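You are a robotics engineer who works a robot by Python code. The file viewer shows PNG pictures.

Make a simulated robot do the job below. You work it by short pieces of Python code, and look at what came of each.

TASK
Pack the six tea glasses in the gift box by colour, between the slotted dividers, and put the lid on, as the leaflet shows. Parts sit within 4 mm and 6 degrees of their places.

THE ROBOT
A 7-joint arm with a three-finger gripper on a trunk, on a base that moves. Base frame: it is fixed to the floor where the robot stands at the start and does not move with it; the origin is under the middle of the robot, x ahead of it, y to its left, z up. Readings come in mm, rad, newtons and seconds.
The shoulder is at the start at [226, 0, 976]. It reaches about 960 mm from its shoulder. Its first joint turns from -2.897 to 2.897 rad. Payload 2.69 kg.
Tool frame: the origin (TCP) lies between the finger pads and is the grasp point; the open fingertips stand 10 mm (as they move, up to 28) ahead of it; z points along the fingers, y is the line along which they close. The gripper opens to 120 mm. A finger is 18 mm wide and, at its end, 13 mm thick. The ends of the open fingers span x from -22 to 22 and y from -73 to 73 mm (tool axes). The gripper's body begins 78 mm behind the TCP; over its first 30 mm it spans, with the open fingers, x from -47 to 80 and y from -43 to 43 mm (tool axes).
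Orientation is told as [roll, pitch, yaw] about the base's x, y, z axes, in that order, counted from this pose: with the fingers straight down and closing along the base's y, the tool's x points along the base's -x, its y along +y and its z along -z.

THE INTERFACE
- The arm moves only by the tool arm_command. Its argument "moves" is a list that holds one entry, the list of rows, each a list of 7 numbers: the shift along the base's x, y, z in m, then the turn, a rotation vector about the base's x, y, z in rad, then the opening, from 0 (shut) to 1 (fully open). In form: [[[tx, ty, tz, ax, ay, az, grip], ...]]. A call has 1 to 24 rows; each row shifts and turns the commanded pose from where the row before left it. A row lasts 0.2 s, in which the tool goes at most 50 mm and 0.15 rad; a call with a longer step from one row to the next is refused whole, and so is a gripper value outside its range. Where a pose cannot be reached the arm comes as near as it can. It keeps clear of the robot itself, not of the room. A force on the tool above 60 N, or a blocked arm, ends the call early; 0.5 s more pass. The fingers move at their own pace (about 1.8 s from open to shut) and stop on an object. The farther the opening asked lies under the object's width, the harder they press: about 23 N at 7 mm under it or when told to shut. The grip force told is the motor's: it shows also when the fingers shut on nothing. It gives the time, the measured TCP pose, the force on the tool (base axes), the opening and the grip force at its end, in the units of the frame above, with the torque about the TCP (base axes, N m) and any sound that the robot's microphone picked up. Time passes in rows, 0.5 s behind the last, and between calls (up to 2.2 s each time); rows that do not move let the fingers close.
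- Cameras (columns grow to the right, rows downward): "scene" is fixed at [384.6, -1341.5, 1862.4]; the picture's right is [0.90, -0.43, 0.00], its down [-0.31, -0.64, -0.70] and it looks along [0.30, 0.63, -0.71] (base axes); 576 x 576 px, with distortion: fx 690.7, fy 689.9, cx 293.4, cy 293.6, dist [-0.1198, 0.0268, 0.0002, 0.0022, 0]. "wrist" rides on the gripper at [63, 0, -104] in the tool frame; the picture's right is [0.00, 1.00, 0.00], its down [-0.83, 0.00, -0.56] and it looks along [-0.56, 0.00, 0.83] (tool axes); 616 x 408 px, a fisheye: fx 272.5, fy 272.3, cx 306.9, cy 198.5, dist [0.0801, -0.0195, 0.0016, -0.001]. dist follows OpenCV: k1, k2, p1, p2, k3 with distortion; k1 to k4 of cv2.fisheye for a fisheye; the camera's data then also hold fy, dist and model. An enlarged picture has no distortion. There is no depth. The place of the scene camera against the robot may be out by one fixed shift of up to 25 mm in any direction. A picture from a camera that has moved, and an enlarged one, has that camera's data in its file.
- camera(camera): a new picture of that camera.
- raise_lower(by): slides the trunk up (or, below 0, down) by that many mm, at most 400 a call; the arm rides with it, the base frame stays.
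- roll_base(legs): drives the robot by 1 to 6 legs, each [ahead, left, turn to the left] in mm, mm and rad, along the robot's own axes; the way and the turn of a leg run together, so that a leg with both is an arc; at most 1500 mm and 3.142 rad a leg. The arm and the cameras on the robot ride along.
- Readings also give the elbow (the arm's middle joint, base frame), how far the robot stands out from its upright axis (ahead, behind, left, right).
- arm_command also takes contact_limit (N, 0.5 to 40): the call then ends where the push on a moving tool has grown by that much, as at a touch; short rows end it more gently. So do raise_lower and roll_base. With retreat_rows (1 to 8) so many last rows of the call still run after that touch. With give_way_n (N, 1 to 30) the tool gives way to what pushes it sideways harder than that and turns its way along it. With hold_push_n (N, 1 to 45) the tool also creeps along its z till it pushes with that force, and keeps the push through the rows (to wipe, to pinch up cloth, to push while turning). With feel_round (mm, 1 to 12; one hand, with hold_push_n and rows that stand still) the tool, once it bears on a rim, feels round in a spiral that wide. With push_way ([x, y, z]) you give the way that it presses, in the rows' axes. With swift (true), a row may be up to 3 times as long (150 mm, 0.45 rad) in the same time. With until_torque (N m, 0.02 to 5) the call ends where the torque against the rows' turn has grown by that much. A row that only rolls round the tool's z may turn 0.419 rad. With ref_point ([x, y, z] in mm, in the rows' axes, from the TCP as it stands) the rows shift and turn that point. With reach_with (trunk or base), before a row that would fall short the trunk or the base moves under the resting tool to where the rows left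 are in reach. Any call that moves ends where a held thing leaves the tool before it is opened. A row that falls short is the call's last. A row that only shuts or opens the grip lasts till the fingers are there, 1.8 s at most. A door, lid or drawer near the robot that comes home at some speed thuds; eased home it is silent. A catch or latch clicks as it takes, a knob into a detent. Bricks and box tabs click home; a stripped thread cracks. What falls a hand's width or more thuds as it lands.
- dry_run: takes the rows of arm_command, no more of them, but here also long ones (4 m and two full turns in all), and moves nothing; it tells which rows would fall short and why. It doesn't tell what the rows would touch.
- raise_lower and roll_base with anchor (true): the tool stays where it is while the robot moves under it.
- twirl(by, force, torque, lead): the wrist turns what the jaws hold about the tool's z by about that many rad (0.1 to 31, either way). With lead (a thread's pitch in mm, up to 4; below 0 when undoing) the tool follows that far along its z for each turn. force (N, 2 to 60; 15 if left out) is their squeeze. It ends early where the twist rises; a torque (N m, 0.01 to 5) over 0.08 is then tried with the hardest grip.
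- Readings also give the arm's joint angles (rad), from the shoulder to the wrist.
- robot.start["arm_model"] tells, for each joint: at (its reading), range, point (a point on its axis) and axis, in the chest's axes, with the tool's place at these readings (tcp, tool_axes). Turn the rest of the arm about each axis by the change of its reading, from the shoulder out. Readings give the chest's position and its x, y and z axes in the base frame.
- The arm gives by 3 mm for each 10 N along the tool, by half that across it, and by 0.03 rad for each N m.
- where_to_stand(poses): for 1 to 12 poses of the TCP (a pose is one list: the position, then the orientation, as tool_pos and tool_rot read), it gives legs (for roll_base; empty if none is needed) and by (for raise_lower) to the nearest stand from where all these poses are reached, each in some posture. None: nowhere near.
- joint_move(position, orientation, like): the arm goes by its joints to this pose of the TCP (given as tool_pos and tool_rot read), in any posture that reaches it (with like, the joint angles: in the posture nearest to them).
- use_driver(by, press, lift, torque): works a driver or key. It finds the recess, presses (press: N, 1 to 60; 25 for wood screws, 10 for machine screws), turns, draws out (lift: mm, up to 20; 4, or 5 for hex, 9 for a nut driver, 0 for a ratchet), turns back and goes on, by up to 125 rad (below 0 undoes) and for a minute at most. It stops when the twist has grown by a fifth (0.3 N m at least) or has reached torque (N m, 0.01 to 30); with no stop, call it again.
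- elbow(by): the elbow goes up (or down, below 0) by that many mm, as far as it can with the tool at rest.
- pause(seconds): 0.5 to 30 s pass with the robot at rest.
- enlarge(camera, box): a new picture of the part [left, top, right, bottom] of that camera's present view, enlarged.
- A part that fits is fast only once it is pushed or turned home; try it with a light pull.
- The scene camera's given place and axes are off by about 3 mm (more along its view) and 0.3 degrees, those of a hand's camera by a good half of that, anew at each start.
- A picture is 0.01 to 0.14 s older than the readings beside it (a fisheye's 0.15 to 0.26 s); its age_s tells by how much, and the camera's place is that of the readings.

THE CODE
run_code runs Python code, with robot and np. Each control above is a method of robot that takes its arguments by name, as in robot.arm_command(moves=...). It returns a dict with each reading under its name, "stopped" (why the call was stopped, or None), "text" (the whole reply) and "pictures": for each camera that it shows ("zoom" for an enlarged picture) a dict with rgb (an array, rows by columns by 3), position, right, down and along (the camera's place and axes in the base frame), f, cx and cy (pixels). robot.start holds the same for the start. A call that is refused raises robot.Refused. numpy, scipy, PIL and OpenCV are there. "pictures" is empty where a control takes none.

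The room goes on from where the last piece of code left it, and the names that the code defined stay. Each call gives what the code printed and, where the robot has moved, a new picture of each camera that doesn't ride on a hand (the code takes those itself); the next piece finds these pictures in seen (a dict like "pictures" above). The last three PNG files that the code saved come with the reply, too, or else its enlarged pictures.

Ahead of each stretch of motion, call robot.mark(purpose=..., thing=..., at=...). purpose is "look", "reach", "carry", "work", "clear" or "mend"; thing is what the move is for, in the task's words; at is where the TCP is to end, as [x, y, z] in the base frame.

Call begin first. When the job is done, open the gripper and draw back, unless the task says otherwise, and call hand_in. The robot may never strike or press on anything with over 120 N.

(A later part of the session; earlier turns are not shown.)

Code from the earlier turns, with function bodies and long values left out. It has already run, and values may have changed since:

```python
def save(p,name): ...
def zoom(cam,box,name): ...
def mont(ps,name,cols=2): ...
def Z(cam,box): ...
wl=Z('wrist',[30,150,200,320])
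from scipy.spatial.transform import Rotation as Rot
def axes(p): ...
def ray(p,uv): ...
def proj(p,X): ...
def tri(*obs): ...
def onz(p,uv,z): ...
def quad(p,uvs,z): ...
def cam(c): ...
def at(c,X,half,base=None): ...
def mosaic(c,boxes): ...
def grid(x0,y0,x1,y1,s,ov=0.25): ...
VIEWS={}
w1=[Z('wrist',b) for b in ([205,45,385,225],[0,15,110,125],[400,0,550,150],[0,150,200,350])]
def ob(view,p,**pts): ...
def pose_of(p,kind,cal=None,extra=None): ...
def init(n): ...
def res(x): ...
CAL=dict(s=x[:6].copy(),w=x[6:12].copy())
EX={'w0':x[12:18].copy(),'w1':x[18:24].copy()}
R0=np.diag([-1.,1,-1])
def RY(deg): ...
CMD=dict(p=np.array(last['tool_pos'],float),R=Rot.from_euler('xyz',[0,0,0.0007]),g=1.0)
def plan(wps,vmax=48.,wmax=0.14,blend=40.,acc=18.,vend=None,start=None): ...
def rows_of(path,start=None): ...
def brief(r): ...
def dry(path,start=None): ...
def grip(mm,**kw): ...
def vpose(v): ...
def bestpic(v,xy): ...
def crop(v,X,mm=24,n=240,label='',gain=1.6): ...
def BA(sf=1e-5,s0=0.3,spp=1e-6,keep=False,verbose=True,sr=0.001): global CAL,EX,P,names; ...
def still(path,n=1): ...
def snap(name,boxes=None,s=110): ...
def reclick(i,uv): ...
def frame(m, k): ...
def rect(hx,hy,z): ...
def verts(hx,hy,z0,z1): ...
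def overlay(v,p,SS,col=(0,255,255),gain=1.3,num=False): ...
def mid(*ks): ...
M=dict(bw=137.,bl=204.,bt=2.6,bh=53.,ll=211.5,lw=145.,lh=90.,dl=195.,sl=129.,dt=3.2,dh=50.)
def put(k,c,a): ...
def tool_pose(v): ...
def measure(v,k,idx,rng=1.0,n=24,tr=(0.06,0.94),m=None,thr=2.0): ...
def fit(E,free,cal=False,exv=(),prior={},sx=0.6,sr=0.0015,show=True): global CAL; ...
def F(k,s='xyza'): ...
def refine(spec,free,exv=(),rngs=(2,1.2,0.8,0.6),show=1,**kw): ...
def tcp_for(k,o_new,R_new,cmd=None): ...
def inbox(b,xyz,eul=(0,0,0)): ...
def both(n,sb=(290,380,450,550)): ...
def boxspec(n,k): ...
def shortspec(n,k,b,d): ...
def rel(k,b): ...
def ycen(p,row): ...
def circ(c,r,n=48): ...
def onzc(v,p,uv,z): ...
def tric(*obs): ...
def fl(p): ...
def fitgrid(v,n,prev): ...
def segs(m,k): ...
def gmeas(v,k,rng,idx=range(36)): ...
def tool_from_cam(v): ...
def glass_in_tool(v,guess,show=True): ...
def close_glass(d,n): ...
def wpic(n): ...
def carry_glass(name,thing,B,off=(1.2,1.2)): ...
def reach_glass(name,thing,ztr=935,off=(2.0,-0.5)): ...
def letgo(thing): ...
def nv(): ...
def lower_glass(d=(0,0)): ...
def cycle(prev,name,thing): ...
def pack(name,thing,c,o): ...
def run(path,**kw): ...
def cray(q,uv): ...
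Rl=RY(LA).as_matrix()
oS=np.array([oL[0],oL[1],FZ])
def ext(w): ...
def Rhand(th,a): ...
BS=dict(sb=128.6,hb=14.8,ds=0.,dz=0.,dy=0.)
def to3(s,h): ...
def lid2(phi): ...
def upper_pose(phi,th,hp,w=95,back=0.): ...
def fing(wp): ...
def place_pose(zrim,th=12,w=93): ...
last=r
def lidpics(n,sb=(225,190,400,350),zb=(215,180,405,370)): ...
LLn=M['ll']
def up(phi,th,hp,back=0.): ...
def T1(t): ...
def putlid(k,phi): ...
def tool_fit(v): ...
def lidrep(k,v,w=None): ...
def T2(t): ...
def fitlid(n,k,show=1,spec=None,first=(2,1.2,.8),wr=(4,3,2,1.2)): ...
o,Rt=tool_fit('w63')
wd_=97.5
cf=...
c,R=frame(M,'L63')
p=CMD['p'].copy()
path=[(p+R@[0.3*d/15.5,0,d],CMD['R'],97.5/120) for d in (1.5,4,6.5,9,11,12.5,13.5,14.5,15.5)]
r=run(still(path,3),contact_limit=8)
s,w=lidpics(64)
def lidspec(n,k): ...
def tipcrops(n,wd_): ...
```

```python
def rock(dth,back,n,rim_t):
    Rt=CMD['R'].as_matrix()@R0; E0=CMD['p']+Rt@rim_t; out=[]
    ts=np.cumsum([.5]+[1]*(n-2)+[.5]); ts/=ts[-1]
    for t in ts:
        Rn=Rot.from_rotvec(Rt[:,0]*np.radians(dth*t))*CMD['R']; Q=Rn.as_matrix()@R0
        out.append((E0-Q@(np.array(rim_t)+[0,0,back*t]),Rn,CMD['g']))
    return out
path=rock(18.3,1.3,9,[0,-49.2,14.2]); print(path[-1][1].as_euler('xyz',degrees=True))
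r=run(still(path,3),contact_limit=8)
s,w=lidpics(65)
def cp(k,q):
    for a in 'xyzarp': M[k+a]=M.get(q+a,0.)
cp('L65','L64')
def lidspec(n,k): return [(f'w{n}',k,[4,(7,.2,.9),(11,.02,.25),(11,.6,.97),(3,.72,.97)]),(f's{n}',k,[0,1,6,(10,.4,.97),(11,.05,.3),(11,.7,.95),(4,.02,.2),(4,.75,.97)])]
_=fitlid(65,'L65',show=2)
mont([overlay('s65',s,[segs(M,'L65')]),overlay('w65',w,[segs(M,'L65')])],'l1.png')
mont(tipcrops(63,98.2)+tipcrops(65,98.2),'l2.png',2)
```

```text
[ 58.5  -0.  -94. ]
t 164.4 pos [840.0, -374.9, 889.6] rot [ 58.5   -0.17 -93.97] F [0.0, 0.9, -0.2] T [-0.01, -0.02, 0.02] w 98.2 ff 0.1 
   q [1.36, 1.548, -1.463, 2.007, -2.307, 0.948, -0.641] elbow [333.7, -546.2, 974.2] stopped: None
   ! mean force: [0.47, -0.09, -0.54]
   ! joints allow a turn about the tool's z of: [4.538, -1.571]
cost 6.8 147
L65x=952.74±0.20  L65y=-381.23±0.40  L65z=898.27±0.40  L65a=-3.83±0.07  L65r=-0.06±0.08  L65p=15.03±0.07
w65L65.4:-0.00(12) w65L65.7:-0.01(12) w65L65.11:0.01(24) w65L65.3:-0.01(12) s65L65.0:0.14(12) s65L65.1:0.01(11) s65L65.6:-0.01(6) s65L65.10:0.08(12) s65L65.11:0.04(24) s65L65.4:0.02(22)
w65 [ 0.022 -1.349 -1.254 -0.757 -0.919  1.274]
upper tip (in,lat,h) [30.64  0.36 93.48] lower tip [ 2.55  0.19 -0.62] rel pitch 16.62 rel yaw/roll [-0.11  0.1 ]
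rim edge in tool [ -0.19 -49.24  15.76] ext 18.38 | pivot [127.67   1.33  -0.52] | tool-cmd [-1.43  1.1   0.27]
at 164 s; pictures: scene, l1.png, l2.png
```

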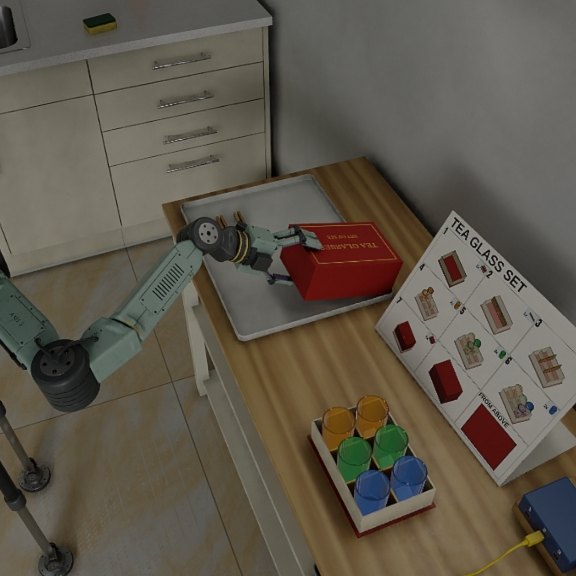

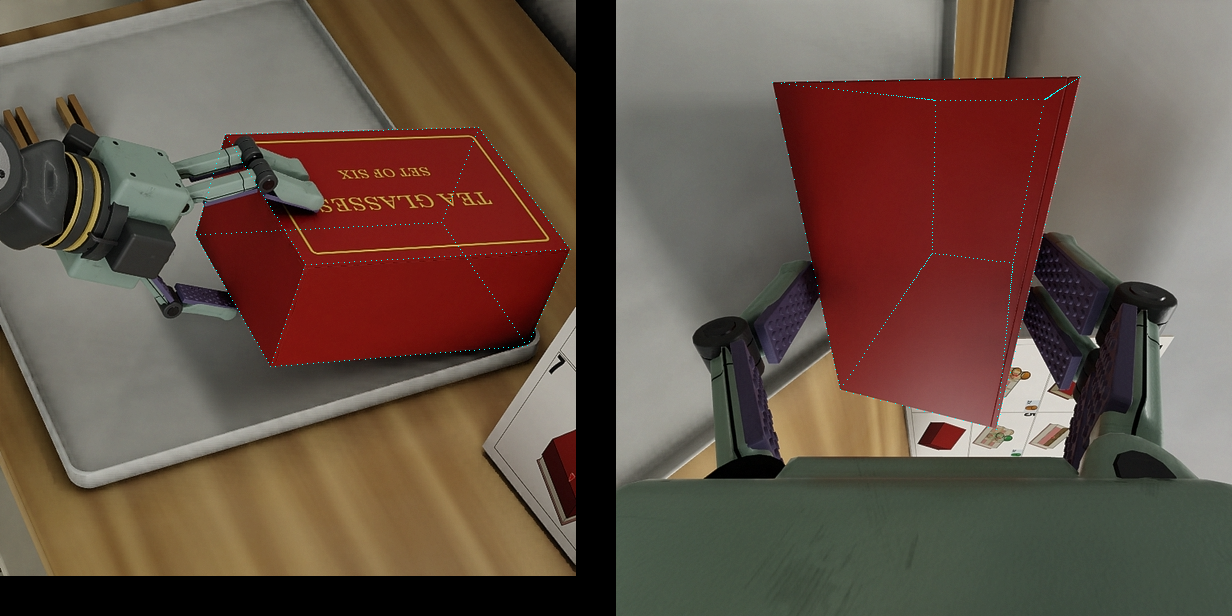

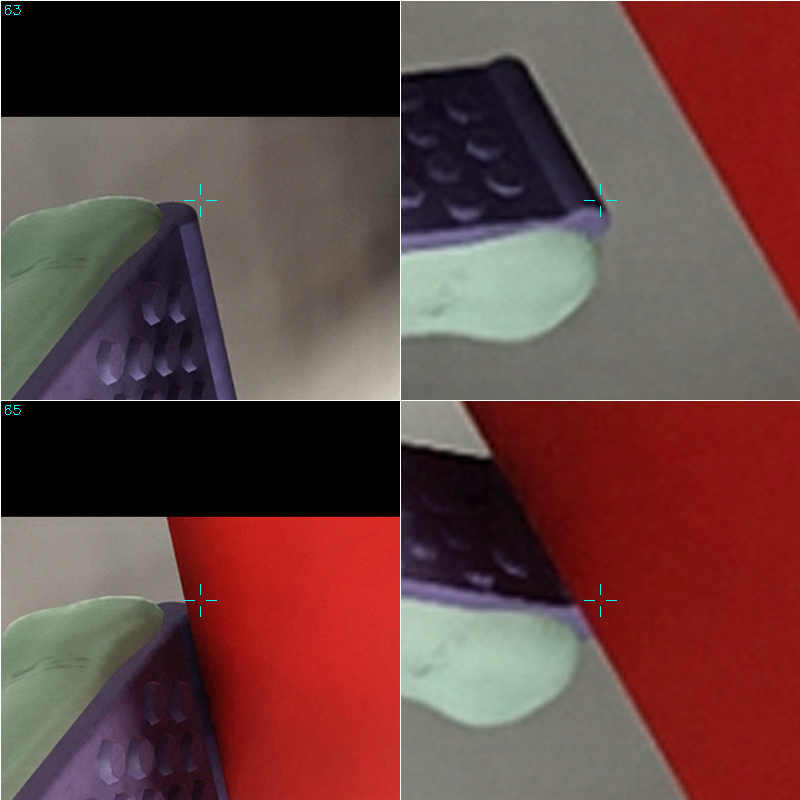

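```python
robot.mark(purpose='reach',thing='lid',at=fl(CMD['p']))
r=run([(CMD['p'].copy(),CMD['R'],89.5/120)]*3)
s,w=lidpics(66); cp('L66','L65')
_=fitlid(66,'L66',show=1)
mont([overlay('s66',s,[segs(M,'L66')]),overlay('w66',w,[segs(M,'L66')])],'l1.png')
mont(tipcrops(60,93.7)+tipcrops(66,last['grip_width']),'l2.png',2)
```

```text
t 165.6 pos [840.2, -375.1, 889.8] rot [ 58.44  -0.23 -93.91] F [-1.7, 0.9, -0.1] T [-0.02, 0.01, 0.01] w 95.7 ff 18.0 
   q [1.36, 1.548, -1.463, 2.005, -2.304, 0.948, -0.644] elbow [334.3, -547.1, 972.6] stopped: None
   ! mean force: [-1.17, 0.28, -0.31]
   ! joints allow a turn about the tool's z of: [4.538, -1.571]
cost 6.0 147
L66x=953.91±0.20  L66y=-381.32±0.40  L66z=898.65±0.41  L66a=-3.89±0.07  L66r=-0.06±0.08  L66p=15.31±0.07
w66 [ 0.064 -1.351 -1.249 -0.791 -1.074  1.23 ]
upper tip (in,lat,h) [30.19  0.13 91.29] lower tip [ 3.17 -0.1  -0.52] rel pitch 16.4 rel yaw/roll [0.   0.14]
rim edge in tool [  0.1  -48.25  15.94] ext 19.13 | pivot [128.28   1.23  -0.52] | tool-cmd [-1.18  0.91  0.49]
at 166 s; pictures: scene, l1.png, l2.png
```

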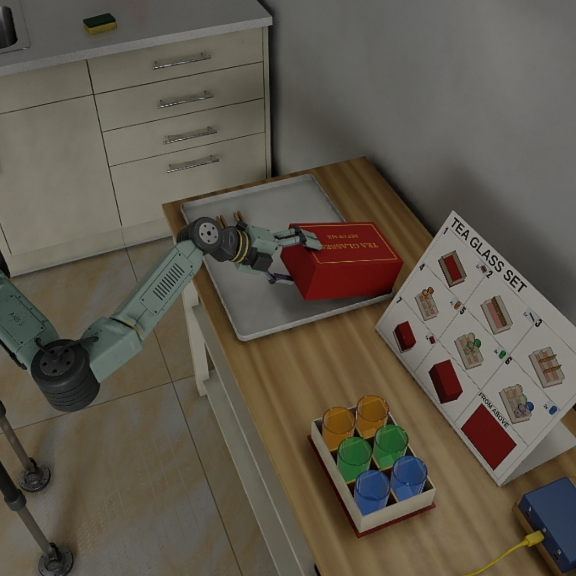

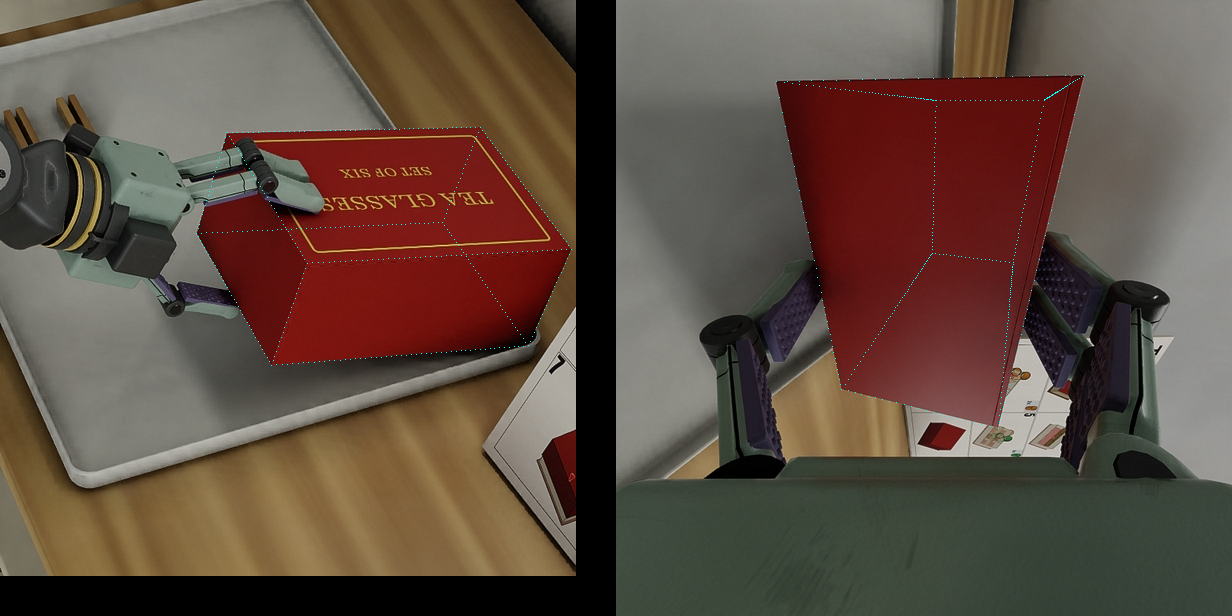

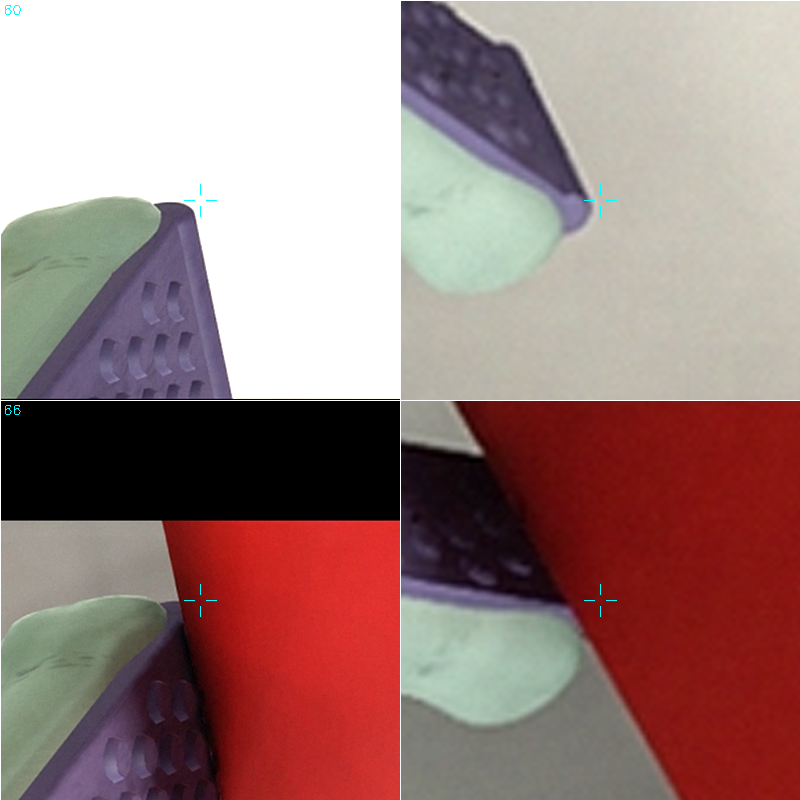

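```python
def lid_at(E0,yaw_,pitch=0.):
    R=Rot.from_euler('xyz',[0,pitch,yaw_],degrees=True).as_matrix(); return np.array(E0,float)-R@[-LLn/2,0,-M['lh']],R
c,R=frame(M,'L66'); E0=c+R@[-LLn/2,0,-M['lh']]; print(E0)
Eb_=inbox('B61',[0,LLn/2+0.6,0])[0]; BA_=M['B61a']-90
def carry_wps(k): return [tcp_for(k,*lid_at([745,-440,892],-42)),tcp_for(k,*lid_at([755,-600,892],-78)),tcp_for(k,*lid_at([Eb_[0],Eb_[1],892],BA_)),tcp_for(k,*lid_at([Eb_[0],Eb_[1],874],BA_))]
w1_=tcp_for('L66',*lid_at(E0+[-5,0,4],-3.9,13.5)); w2_=tcp_for('L66',*lid_at(E0+[-20,0,18],-3.9,3))
full=plan([w1_,w2_]+carry_wps('L66')+[tcp_for('L66',*lid_at([Eb_[0],Eb_[1],802],BA_))],vmax=25,wmax=0.08,blend=[5,20,60,60,12,5])
for p,Q,g in full[::2]:
    D=(Q*CMD['R'].inv()).as_matrix(); X=(segs(M,'L66')[8:12,0]-CMD['p'])@D.T+p; print(X[1].round(),X[2].round())
print('leaflet',tric(('w1',w1[3],(439,27)),('w0',wl,(275,323))),onzc('w1',w1[3],(439,27),781))
r=dry(full); assert 'every row' in r['text']
robot.mark(purpose='carry',thing='lid',at=fl(full[-1][0]))
r=run(still(plan([w1_,w2_],vmax=10,wmax=0.05,acc=4,blend=5),3))
s,w=lidpics(67,sb=(215,170,400,350),zb=(200,160,400,360))
def setpose(k,o,R):
    e=Rot.from_matrix(R).as_euler('xyz',degrees=True); put(k,o,e[2]); M[k+'r']=e[0]; M[k+'p']=e[1]
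setpose('L67',*lid_at(E0+[-20,0,18],-3.9,3))
mont([overlay('s67',s,[segs(M,'L67')]),overlay('w67',w,[segs(M,'L67')])],'l1.png')
```

```text
[ 828.029 -372.846  838.677]
[1032. -315.  800.] [1023. -459.  800.]
[1025. -316.  844.] [1015. -461.  844.]
[1016. -363.  856.] [ 985. -504.  856.]
[1003. -412.  866.] [ 950. -548.  867.]
[ 984. -462.  877.] [ 912. -588.  878.]
[ 963. -515.  887.] [ 872. -628.  887.]
[ 944. -575.  891.] [ 836. -673.  891.]
[ 926. -642.  892.] [ 805. -722.  892.]
[ 905. -707.  892.] [ 773. -767.  892.]
[ 882. -769.  892.] [ 742. -808.  892.]
[ 862. -828.  892.] [ 719. -849.  892.]
[ 847. -885.  892.] [ 702. -890.  892.]
[ 833. -932.  885.] [ 688. -923.  885.]
[ 833. -932.  837.] [ 688. -924.  837.]
[ 833. -932.  802.] [ 688. -924.  802.]
leaflet [ 932.194 -526.199  803.914] [ 948.434 -533.231  781.   ]
24 every row is in reach
t 167.7 pos [809.7, -374.8, 907.5] rot [ 70.87   0.11 -93.97] F [-0.3, 0.1, -1.2] T [-0.03, 0.15, -0.03] w 95.7 ff 17.8 
   q [1.482, 1.41, -1.459, 2.176, -2.601, 0.901, -0.546] elbow [287.1, -553.2, 925.7] stopped: None
   ! mean force: [-0.05, 0.0, -1.3]
   ! joints allow a turn about the tool's z of: [4.712, -3.142]
at 168 s; pictures: scene, l1.png
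```

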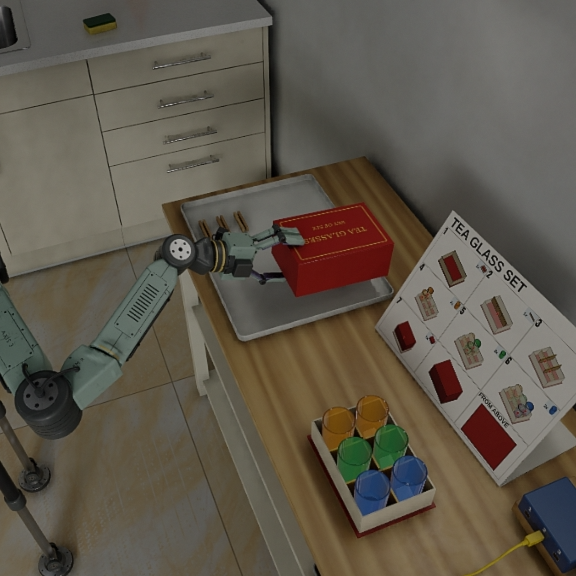

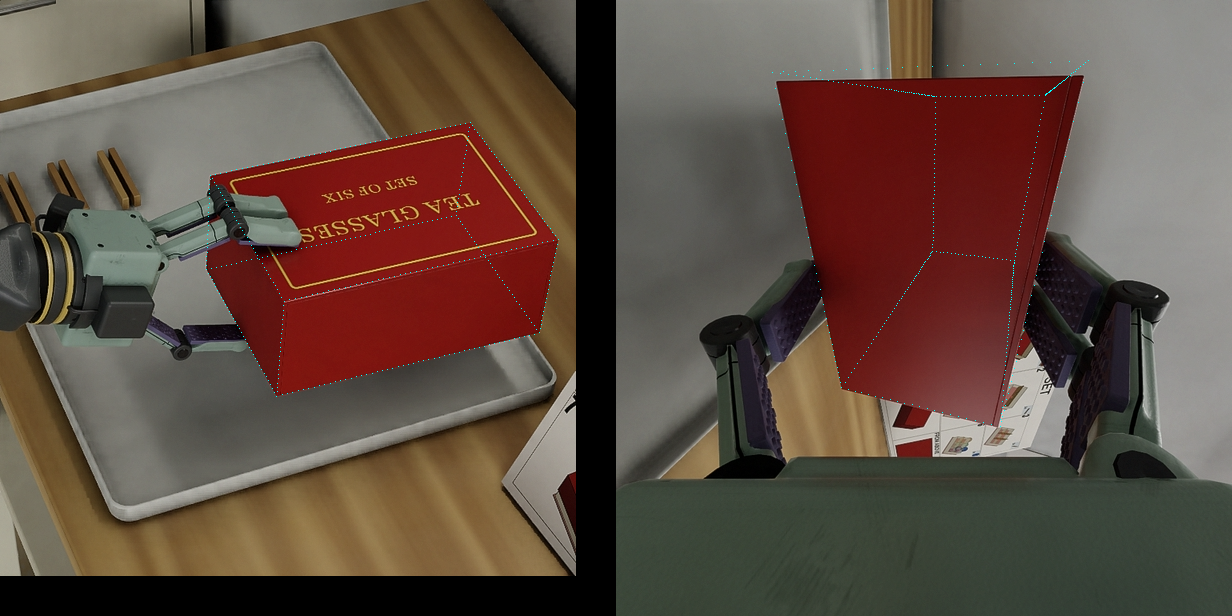

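```python
wps=carry_wps('L67'); wps[0]=tcp_for('L67',*lid_at([735,-440,892],-42))
path=plan(wps,vmax=31,wmax=0.095,acc=9,blend=[60,60,15],vend=4); print(len(path))
r=dry(path); assert 'every row' in r['text']
r=run(still(path,max(0,min(3,24-len(path)))))
def boxpics(n): return lidpics(n,sb=(290,340,470,550),zb=(270,330,490,550))
s,w=boxpics(68)
setpose('L68',*lid_at([Eb_[0],Eb_[1],874],BA_))
mont([overlay('s68',s,[segs(M,'L68'),segs(M,'B61')[:12]],num=True),overlay('w68',w,[segs(M,'L68'),segs(M,'B61')[:16]],num=True)],'l1.png')
```

```text
22
22 every row is in reach
t 172.6 pos [772.1, -714.5, 925.5] rot [ 73.8   -0.11 176.59] F [0.2, 1.1, -2.0] T [0.12, 0.02, -0.03] w 95.7 ff 17.9 
   q [1.047, 1.812, -1.887, 1.22, -2.491, 1.662, 0.237] elbow [429.6, -491.5, 1054.0] stopped: None
   ! mean force: [0.15, -0.01, -1.62]
   ! joints allow a turn about the tool's z of: [2.967, -3.316]
at 173 s; pictures: scene, l1.png
```

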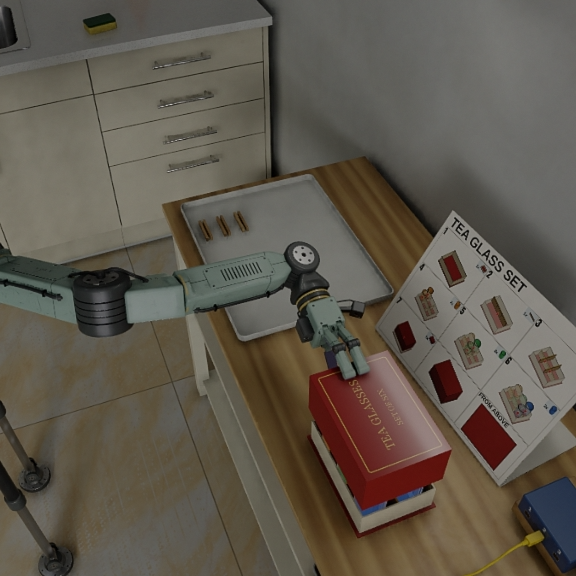

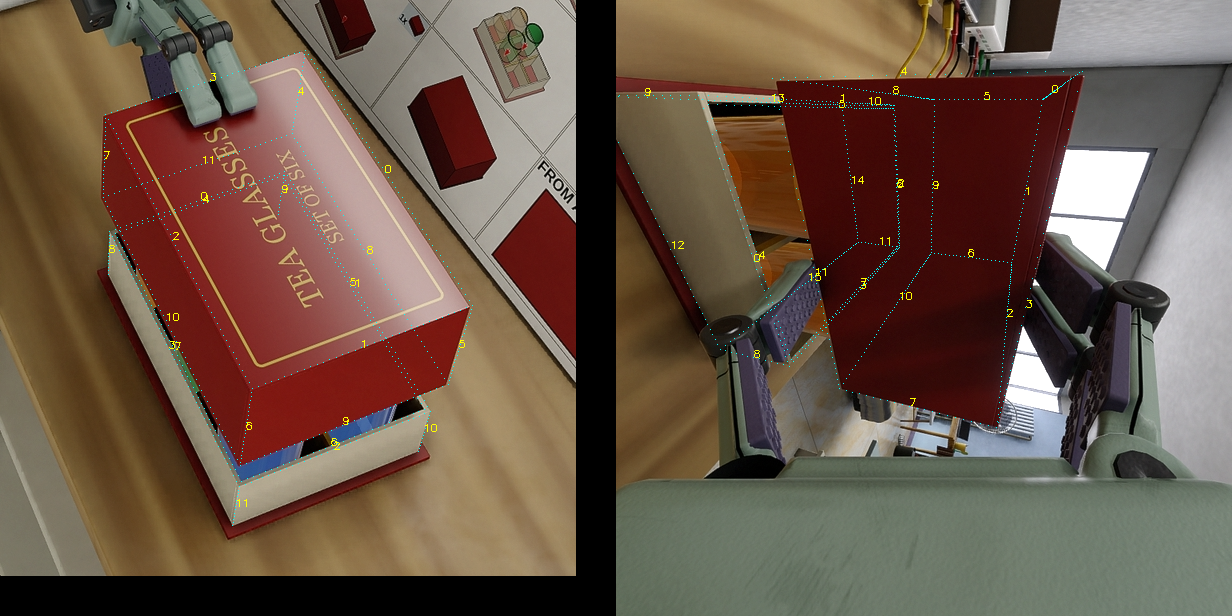

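```python
def lidbox(n,k,B='B61',show=1,ws=None,ss=None):
    v=f'w{n}'
    sl=(f's{n}',k,ss or [0,(3,.03,.2),(3,.7,.97),5,7,9,10]); wl_=(v,k,[4,(7,.2,.9),(11,.02,.25),(11,.6,.97),(3,.72,.97)]); wb_=(v,B,ws or [(0,.4,.97),9,(12,.45,.9)])
    refine([sl],F(k,'xya'),rngs=(2.5,2,1.2),show=0)
    # hand camera from the unchanged grip
    o0,R0_=vpose('w66'); a0,Q0=frame(M,'L66'); a,Q=frame(M,k); D=Q@Q0.T; oc=a+D@(o0-a0); Rc=R0_@D.T
    b=VIEWS[v]['base']; Rb=axes(b); EX[v]=np.r_[Rb@(oc-np.array(b['position'])),Rot.from_matrix(Rc@Rb.T).as_rotvec()]-CAL['w']
    refine([sl,wl_,wb_],F(k,'xyzarp'),[v],rngs=(1.5,1.2,.8,.6),show=show,sx=2.,sr=0.003)
    o,R=frame(M,B); X=(segs(M,k)[8:12,0]-o)@R; print('rim corners minus nominal\n',(X-np.sign(X)*[M['lw']/2,M['ll']/2,0]).round(2),np.sign(X[:,:2]).tolist())
    a,Q=frame(M,k); print('rot',(Rot.from_matrix(R.T@Q).as_euler('xyz',degrees=True)+[0,0,90]).round(2))
    lidrep(k,v)
lidbox(68,'L68',show=2)
q=crop('s0',frame(M,'L0')[0]+frame(M,'L0')[1]@[-LLn/2+2.85,-M['lw']/2,-20],mm=16,n=300); 
mont([overlay('s68',s,[segs(M,'L68'),segs(M,'B61')[:12]]),overlay('w68',w,[segs(M,'L68'),segs(M,'B61')[:16]]),q],'l1.png',3)
```

```text
cost 21.8 174
L68x=764.23±0.10  L68y=-822.76±0.10  L68z=965.61±0.13  L68a=-93.42±0.04  L68r=0.13±0.05  L68p=-0.00±0.11
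s68L68.0:0.26(12) s68L68.3:0.08(24) s68L68.5:0.06(12) s68L68.7:-0.20(12) s68L68.9:0.32(12) s68L68.10:0.47(7) w68L68.4:-0.00(12) w68L68.7:-0.01(11) w68L68.11:0.02(24) w68L68.3:-0.01(12) w68B61.0:-0.08(12) w68B61.9:0.01(12) w68B61.12:0.02(12)
w68 [-0.151  0.403  1.027  3.061  1.632 -2.79 ]
rim corners minus nominal
 [[-1.91 -0.35 37.5 ]
 [-2.22 -0.35 37.51]
 [-2.22 -0.13 37.18]
 [-1.91 -0.13 37.18]] [[1.0, 1.0], [1.0, -1.0], [-1.0, -1.0], [-1.0, 1.0]]
rot [ 0.13 -0.   -0.09]
upper tip (in,lat,h) [30.09  0.11 91.27] lower tip [ 3.28 -0.18 -0.6 ] rel pitch 16.27 rel yaw/roll [-0.04  0.17]
rim edge in tool [  0.18 -48.19  15.81] ext 19.13 | pivot [-106.89 -558.26   91.16] | tool-cmd [-1.15  0.42  0.52]
at 173 s; pictures: l1.png
```

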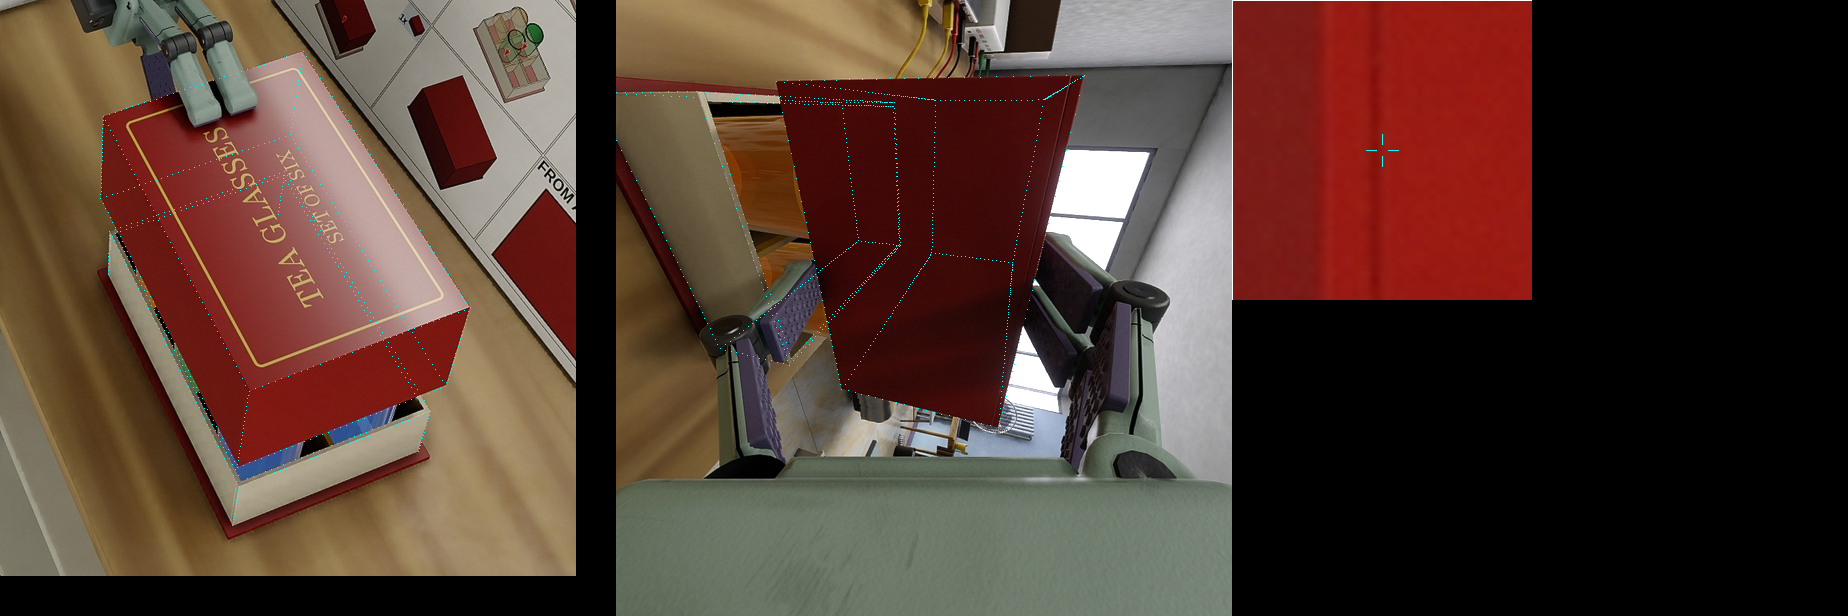

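```python
def lid_in_box(dx,dy,zn,pitch,dyaw=0.): return lid_at(inbox('B61',[dx,LLn/2+dy,zn])[0],BA_+dyaw,pitch)
wa=tcp_for('L68',*lid_in_box(0,-0.6,29,0.5)); wb_=tcp_for('L68',*lid_in_box(0,-0.9,11,2.0))
r=run(still(plan([wa,wb_],vmax=5,wmax=0.012,acc=3,blend=3,vend=2),3),contact_limit=3)
s,w=boxpics(69); setpose('L69',*lid_in_box(0,-0.9,11,2.0))
lidbox(69,'L69',show=2)
Ex=sum([measure(f's{n}',f'L{n}',[0,(3,.03,.2),(3,.7,.97),5,7,9,10],rng=1.,n=12)+measure(f'w{n}',f'L{n}',[4,(7,.2,.9),(11,.02,.25),(11,.6,.97),(3,.72,.97)],rng=.6,n=12)+measure(f'w{n}','B61',[(0,.65,.97),9,(12,.65,.9)],rng=.6,n=12) for n in (68,69)],[])
fit(Ex,['ll','lw','lh']+F('L68','xyzarp')+F('L69','xyzarp'),exv=['w68','w69'],sx=2,sr=0.003,show=2); LLn=M['ll']
o,R=frame(M,'B61'); X=(segs(M,'L69')[8:12,0]-o)@R; print((X-np.sign(X)*[M['lw']/2,M['ll']/2,0]).round(2))
mont([overlay('s69',s,[segs(M,'L69'),segs(M,'B61')[:12]]),overlay('w69',w,[segs(M,'L69'),segs(M,'B61')[:16]])],'l1.png')
```

```text
t 174.8 pos [773.6, -718.0, 899.6] rot [ 71.91   0.06 176.47] F [-0.2, 0.6, -1.6] T [0.11, -0.03, 0.0] w 95.7 ff 17.6 
   q [1.04, 1.775, -1.892, 1.197, -2.487, 1.642, 0.251] elbow [430.4, -492.9, 1040.5] stopped: None
   ! mean force: [0.07, 0.04, -1.12]
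   ! joints allow a turn about the tool's z of: [2.967, -3.491]
cost 24.7 180
L69x=766.18±0.11  L69y=-826.33±0.09  L69z=936.14±0.13  L69a=-93.46±0.04  L69r=0.14±0.06  L69p=1.56±0.12
s69L69.0:0.47(12) s69L69.3:0.05(24) s69L69.5:0.11(12) s69L69.7:-0.14(12) s69L69.9:0.15(12) s69L69.10:0.44(12) w69L69.4:-0.02(12) w69L69.7:-0.01(12) w69L69.11:0.02(24) w69L69.3:-0.03(12) w69B61.0:0.05(12) w69B61.9:0.02(12) w69B61.12:-0.04(12)
w69 [ 0.428 -0.004 -0.015  0.699 -4.687 -4.299]
rim corners minus nominal
 [[ 0.35 -1.42 10.97]
 [-0.11 -1.34  5.21]
 [-0.11 -1.02  4.85]
 [ 0.35 -1.09 10.61]] [[1.0, 1.0], [1.0, -1.0], [-1.0, -1.0], [-1.0, 1.0]]
rot [ 0.14  1.56 -0.13]
upper tip (in,lat,h) [30.08  0.11 91.28] lower tip [ 3.33 -0.19 -0.6 ] rel pitch 16.23 rel yaw/roll [-0.05  0.18]
rim edge in tool [  0.18 -48.2   15.76] ext 19.13 | pivot [-104.77 -559.17   58.85] | tool-cmd [-0.92  0.42  0.32]
cost 12.9 358
ll=211.80±0.09  lw=144.58±0.07  lh=90.59±0.11  L68x=764.44±0.09  L68y=-822.60±0.09  L68z=965.17±0.16  L68a=-93.29±0.04  L68r=0.21±0.05  L68p=0.07±0.12  L69x=766.28±0.09  L69y=-826.24±0.08  L69z=935.51±0.16  L69a=-93.42±0.04  L69r=0.23±0.05  L69p=1.72±0.12
s68L68.0:0.07(12) s68L68.3:0.04(24) s68L68.5:-0.01(12) s68L68.7:0.03(12) s68L68.9:0.08(12) s68L68.10:-0.02(11) w68L68.4:0.00(12) w68L68.7:0.03(11) w68L68.11:-0.00(24) w68L68.3:0.03(12) w68B61.0:-0.07(12) w68B61.9:-0.04(12) w68B61.12:0.03(12) s69L69.0:0.09(12) s69L69.3:-0.06(24) s69L69.5:-0.09(12) s69L69.7:0.08(12) s69L69.9:0.00(12) s69L69.10:0.04(12) w69L69.4:0.00(12) w69L69.7:0.02(12) w69L69.11:0.01(24) w69L69.3:0.00(12) w69B61.0:0.04(12) w69B61.9:-0.03(12) w69B61.12:-0.04(12)
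w68 [-0.062  0.457  1.35   2.377  3.103 -2.868]
w69 [ 0.44  -0.104  0.27   1.082 -3.272 -4.806]
[[ 0.5  -1.04 11.31]
 [ 0.18 -0.95  4.94]
 [ 0.18 -0.71  4.37]
 [ 0.5  -0.81 10.74]]
at 175 s; pictures: scene, l1.png
```

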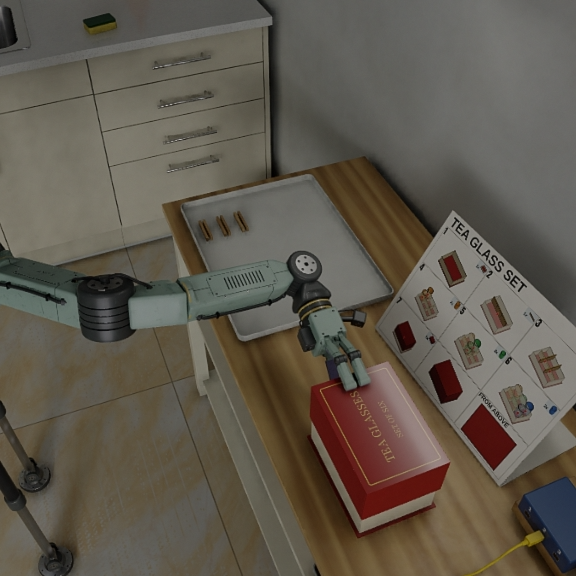

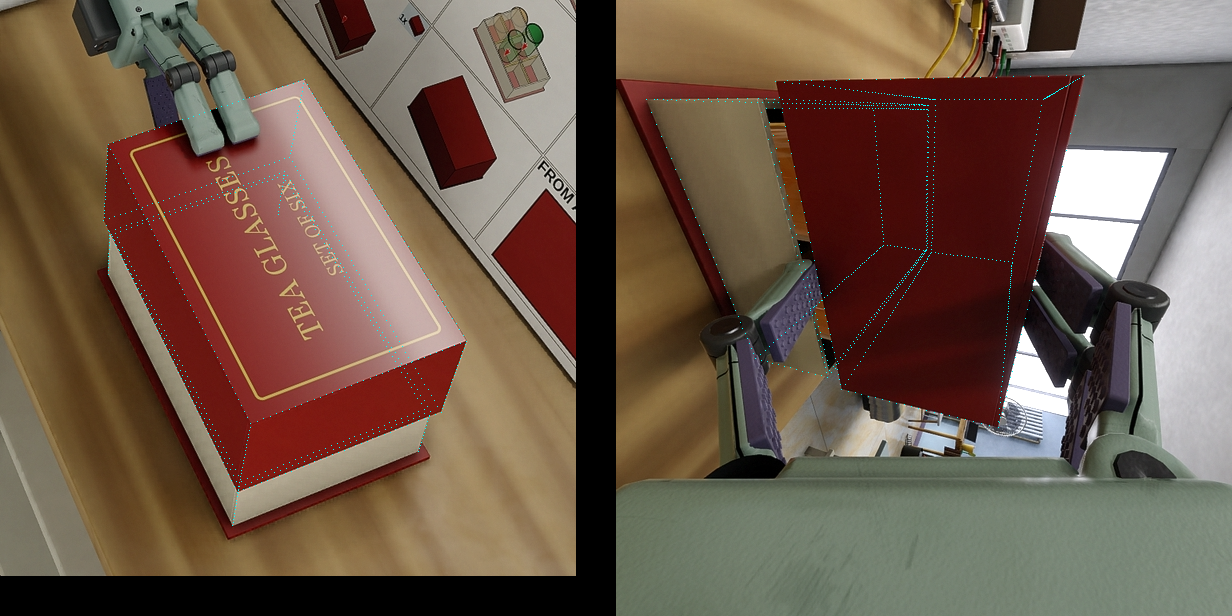

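```python
K=[(-0.8,9.5,2.0),(-0.7,8,2.2),(-0.6,7,2.3),(-0.3,6,2.3),(0.3,5.2,2.3),(0.9,4.4,2.3),(1.2,3.2,2.2),(1.3,2,2.0),(1.3,0.7,1.8),(1.3,-0.7,1.5),(1.2,-2.2,1.25),(1.1,-4,1.0),(1.0,-6.5,0.6),(0.9,-9,0.3),(0.8,-12,0.1),(0.8,-14,0)]
path=[(*tcp_for('L69',*lid_in_box(0,dy,zn,pt)),CMD['g']) for dy,zn,pt in K]
r=run(still(path,3),contact_limit=3)
s,w=boxpics(70); setpose('L70',*lid_in_box(0,0.8,-14,0))
mont([overlay('s70',s,[segs(M,'L70'),segs(M,'B61')[8:16]]),overlay('w70',w,[segs(M,'L70'),segs(M,'B61')[8:16]])],'l1.png')
```

```text
t 177.0 pos [774.0, -716.4, 893.9] rot [ 72.14  -0.63 177.04] F [0.6, -0.3, -0.7] T [-0.15, 0.09, 0.0] w 95.7 ff 17.5 
   q [1.044, 1.772, -1.901, 1.208, -2.492, 1.639, 0.251] elbow [430.7, -492.3, 1035.1] stopped: stopped in row 8: the force on the tool changed by as much as was asked; the commanded pose now lies on the row's line, as far along as the tool got
   ! joints allow a turn about the tool's z of: [2.967, -3.491]
   ! stopped in row 8: the force on the tool changed by as much as was asked; the commanded pose now lies on the row's line, as far along as the tool got
at 177 s; pictures: scene, l1.png
```

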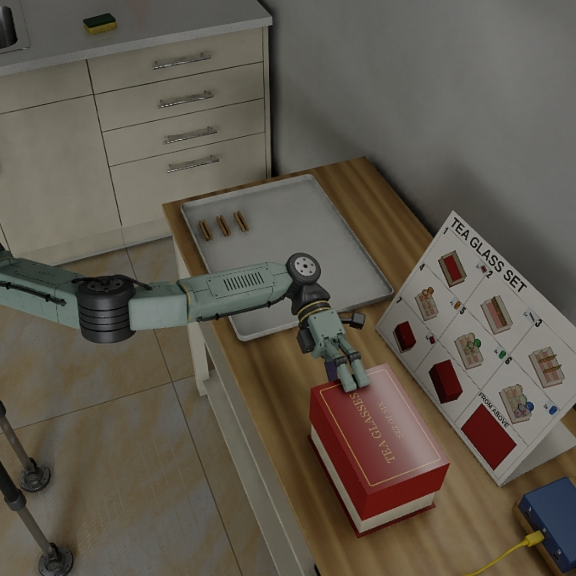

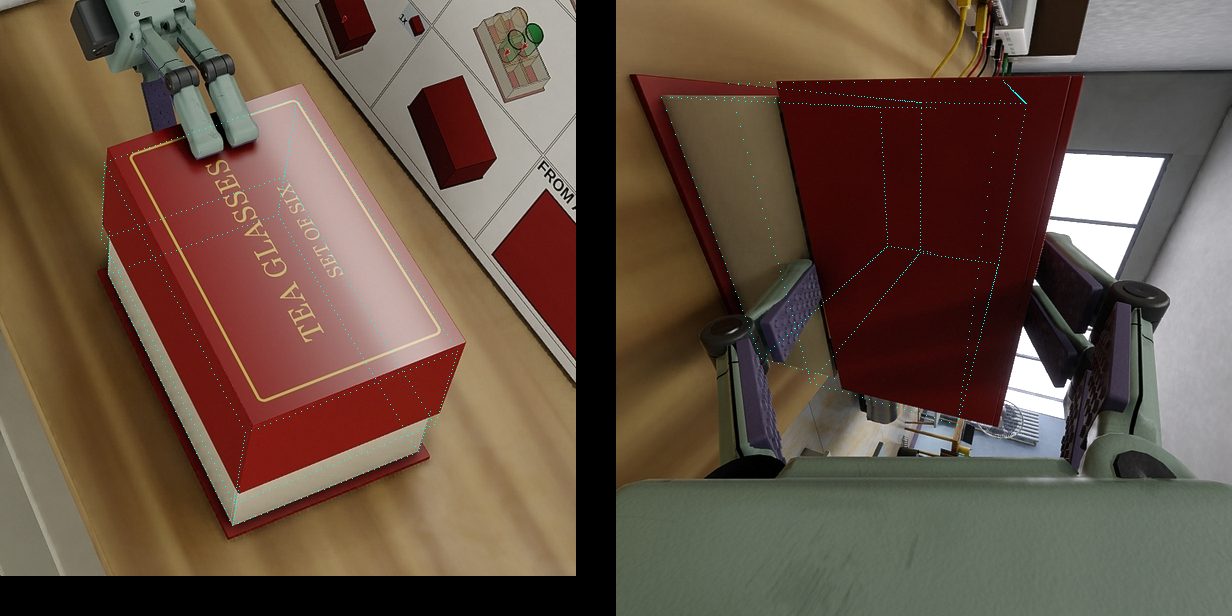

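```python
setpose('L70',*lid_in_box(0.5,0,4.5,1.2,0.4)); M['L70r']=0.6
def lidbox(n,k,B='B61',show=1,ws=None,ss=None,first=(2.5,2,1.2)):
    v=f'w{n}'
    sl=(f's{n}',k,ss or [0,(3,.03,.2),(3,.7,.97),5,7,9,10]); wl_=(v,k,[4,(7,.2,.9),(11,.02,.25),(11,.6,.97),(3,.72,.97)]); wb_=(v,B,ws or [(9,.2,.95),(12,.6,.97)])
    refine([sl],F(k,'xya'),rngs=first,show=0)
    refine([sl],F(k,'xyzarp'),rngs=first,show=0,prior={k+'z':(M[k+'z'],.5),k+'r':(M[k+'r'],.3),k+'p':(M[k+'p'],.3)})
    o0,R0_=vpose('w69'); a0,Q0=frame(M,'L69'); a,Q=frame(M,k); D=Q@Q0.T; oc=a+D@(o0-a0); Rc=R0_@D.T
    b=VIEWS[v]['base']; Rb=axes(b); EX[v]=np.r_[Rb@(oc-np.array(b['position'])),Rot.from_matrix(Rc@Rb.T).as_rotvec()]-CAL['w']
    refine([sl,wl_,wb_],F(k,'xyzarp'),[v],rngs=(1.5,1.2,.8,.6),show=show,sx=2.,sr=0.003)
    o,R=frame(M,B); X=(segs(M,k)[8:12,0]-o)@R; print('rim corners minus nominal (++,+-,--,-+)\n',(X-np.sign(X)*[M['lw']/2,M['ll']/2,0]).round(2))
    a,Q=frame(M,k); print('rot',(Rot.from_matrix(R.T@Q).as_euler('xyz',degrees=True)+[0,0,90]).round(2))
    lidrep(k,v)
def boxnow(n):
    cp(f'B{n}','B61'); refine([(f's{n}',f'B{n}',[(8,.5,.95),(10,.5,.95),14,15])],F(f'B{n}','xya'),rngs=(1.5,.8,.6))
boxnow(69); boxnow(70)
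lidbox(70,'L70',show=2)
print(CMD['p'],CMD['R'].as_euler('xyz',degrees=True),VIEWS['w69']['cmd']['p'],VIEWS['w69']['cmd']['R'].as_euler('xyz',degrees=True))
mont([overlay('s70',s,[segs(M,'L70'),segs(M,'B61')[8:16]]),overlay('w70',w,[segs(M,'L70'),segs(M,'B61')[8:16]])],'l1.png')
```

```text
cost 1.2 48
B69x=766.52±0.07  B69y=-822.65±0.08  B69a=-3.35±0.06
cost 1.2 48
B70x=766.52±0.07  B70y=-822.64±0.08  B70a=-3.35±0.06
cost 5.8 167
L70x=767.41±0.10  L70y=-825.10±0.12  L70z=930.08±0.13  L70a=-92.90±0.04  L70r=-0.31±0.06  L70p=1.72±0.12
s70L70.0:0.09(12) s70L70.3:-0.02(24) s70L70.5:-0.06(12) s70L70.7:0.08(12) s70L70.9:0.01(12) s70L70.10:0.01(12) w70L70.4:-0.00(12) w70L70.7:0.02(12) w70L70.11:-0.01(23) w70L70.3:0.02(12) w70B61.9:-0.04(12) w70B61.12:-0.01(12)
w70 [-0.495  0.445  0.554  0.834  0.144 -3.107]
rim corners minus nominal (++,+-,--,-+)
 [[-0.27  0.83  5.21]
 [ 1.33  0.93 -1.15]
 [ 1.34 -0.19 -0.38]
 [-0.26 -0.29  5.99]]
rot [-0.31  1.72  0.43]
upper tip (in,lat,h) [30.5  -0.12 90.88] lower tip [ 3.88 -0.41 -1.05] rel pitch 16.15 rel yaw/roll [-0.15  0.17]
rim edge in tool [  0.39 -47.92  15.11] ext 19.13 | pivot [-103.34 -557.65   53.05] | tool-cmd [-1.03  0.41 -0.69]
[ 773.455 -717.459  893.65 ] [ 71.33   -0.27  176.748] [ 773.698 -718.448  898.292] [ 71.807  -0.046 176.653]
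at 177 s; pictures: l1.png
```

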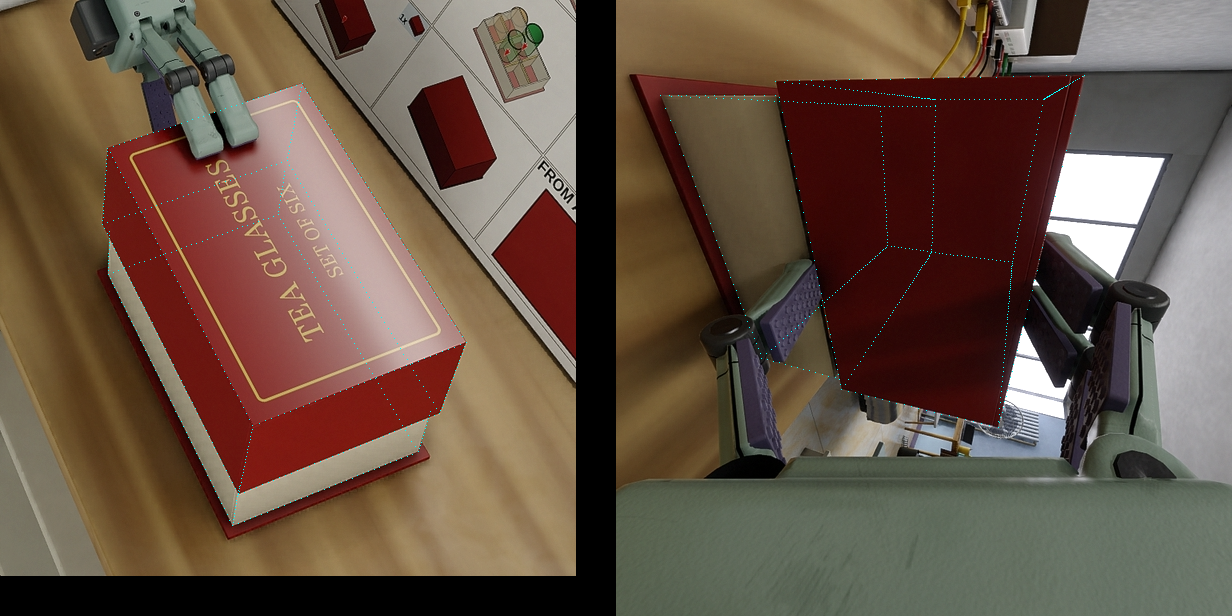

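```python
robot.mark(purpose='mend',thing='lid',at=fl(CMD['p']))
def nudge(k,d,rv):
    c,R=frame(M,k); E0=c+R@[-LLn/2,0,-M['lh']]; RB=frame(M,'B61')[1]; D=Rot.from_rotvec(RB@np.radians(rv))
    return E0+RB@np.array(d,float)+D.apply(CMD['p']-E0),D*CMD['R'],CMD['g']
path=[nudge('L70',[0,-0.4*t,0],[0,0,-0.55*t]) for t in (.5,1)]
r=run(still(path,3),contact_limit=4)
s,w=boxpics(71); setpose('L71',*lid_in_box(-0.2,0,5.2,2.1,0.0)); M['L71r']=0.
lidbox(71,'L71',show=2)
mont([overlay('s71',s,[segs(M,'L71'),segs(M,'B61')[8:16]]),overlay('w71',w,[segs(M,'L71'),segs(M,'B61')[8:16]])],'l1.png')
```

```text
t 178.1 pos [774.9, -717.7, 893.9] rot [ 72.08  -0.46 176.59] F [-0.1, -0.9, 1.6] T [-0.38, 0.15, 0.17] w 95.7 ff 17.5 
   q [1.033, 1.768, -1.902, 1.19, -2.491, 1.641, 0.251] elbow [434.3, -490.8, 1035.4] stopped: None
   ! mean force: [0.52, -0.67, 1.08]
   ! joints allow a turn about the tool's z of: [2.967, -3.316]
cost 7.4 165
L71x=767.92±0.10  L71y=-825.52±0.12  L71z=930.09±0.14  L71a=-93.38±0.04  L71r=-0.18±0.06  L71p=1.69±0.12
s71L71.0:0.09(12) s71L71.3:-0.03(24) s71L71.5:-0.05(12) s71L71.7:0.07(12) s71L71.9:0.01(12) s71L71.10:-0.01(12) w71L71.4:0.01(12) w71L71.7:0.03(12) w71L71.11:-0.01(21) w71L71.3:0.02(12) w71B61.9:-0.05(12) w71B61.12:-0.02(12)
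w71 [-0.457 -0.349  0.38   1.193 -0.07  -3.729]
rim corners minus nominal (++,+-,--,-+)
 [[ 1.38 -0.2   5.32]
 [ 1.21 -0.11 -0.94]
 [ 1.21 -0.01 -0.48]
 [ 1.38 -0.1   5.78]]
rot [-0.18  1.69 -0.05]
upper tip (in,lat,h) [30.66 -0.16 90.87] lower tip [ 3.97 -0.37 -1.04] rel pitch 16.19 rel yaw/roll [-0.25  0.12]
rim edge in tool [  0.35 -47.96  15.02] ext 19.13 | pivot [-103.46 -558.08   53.1 ] | tool-cmd [ 0.54  0.32 -0.73]
at 178 s; pictures: scene, l1.png
```

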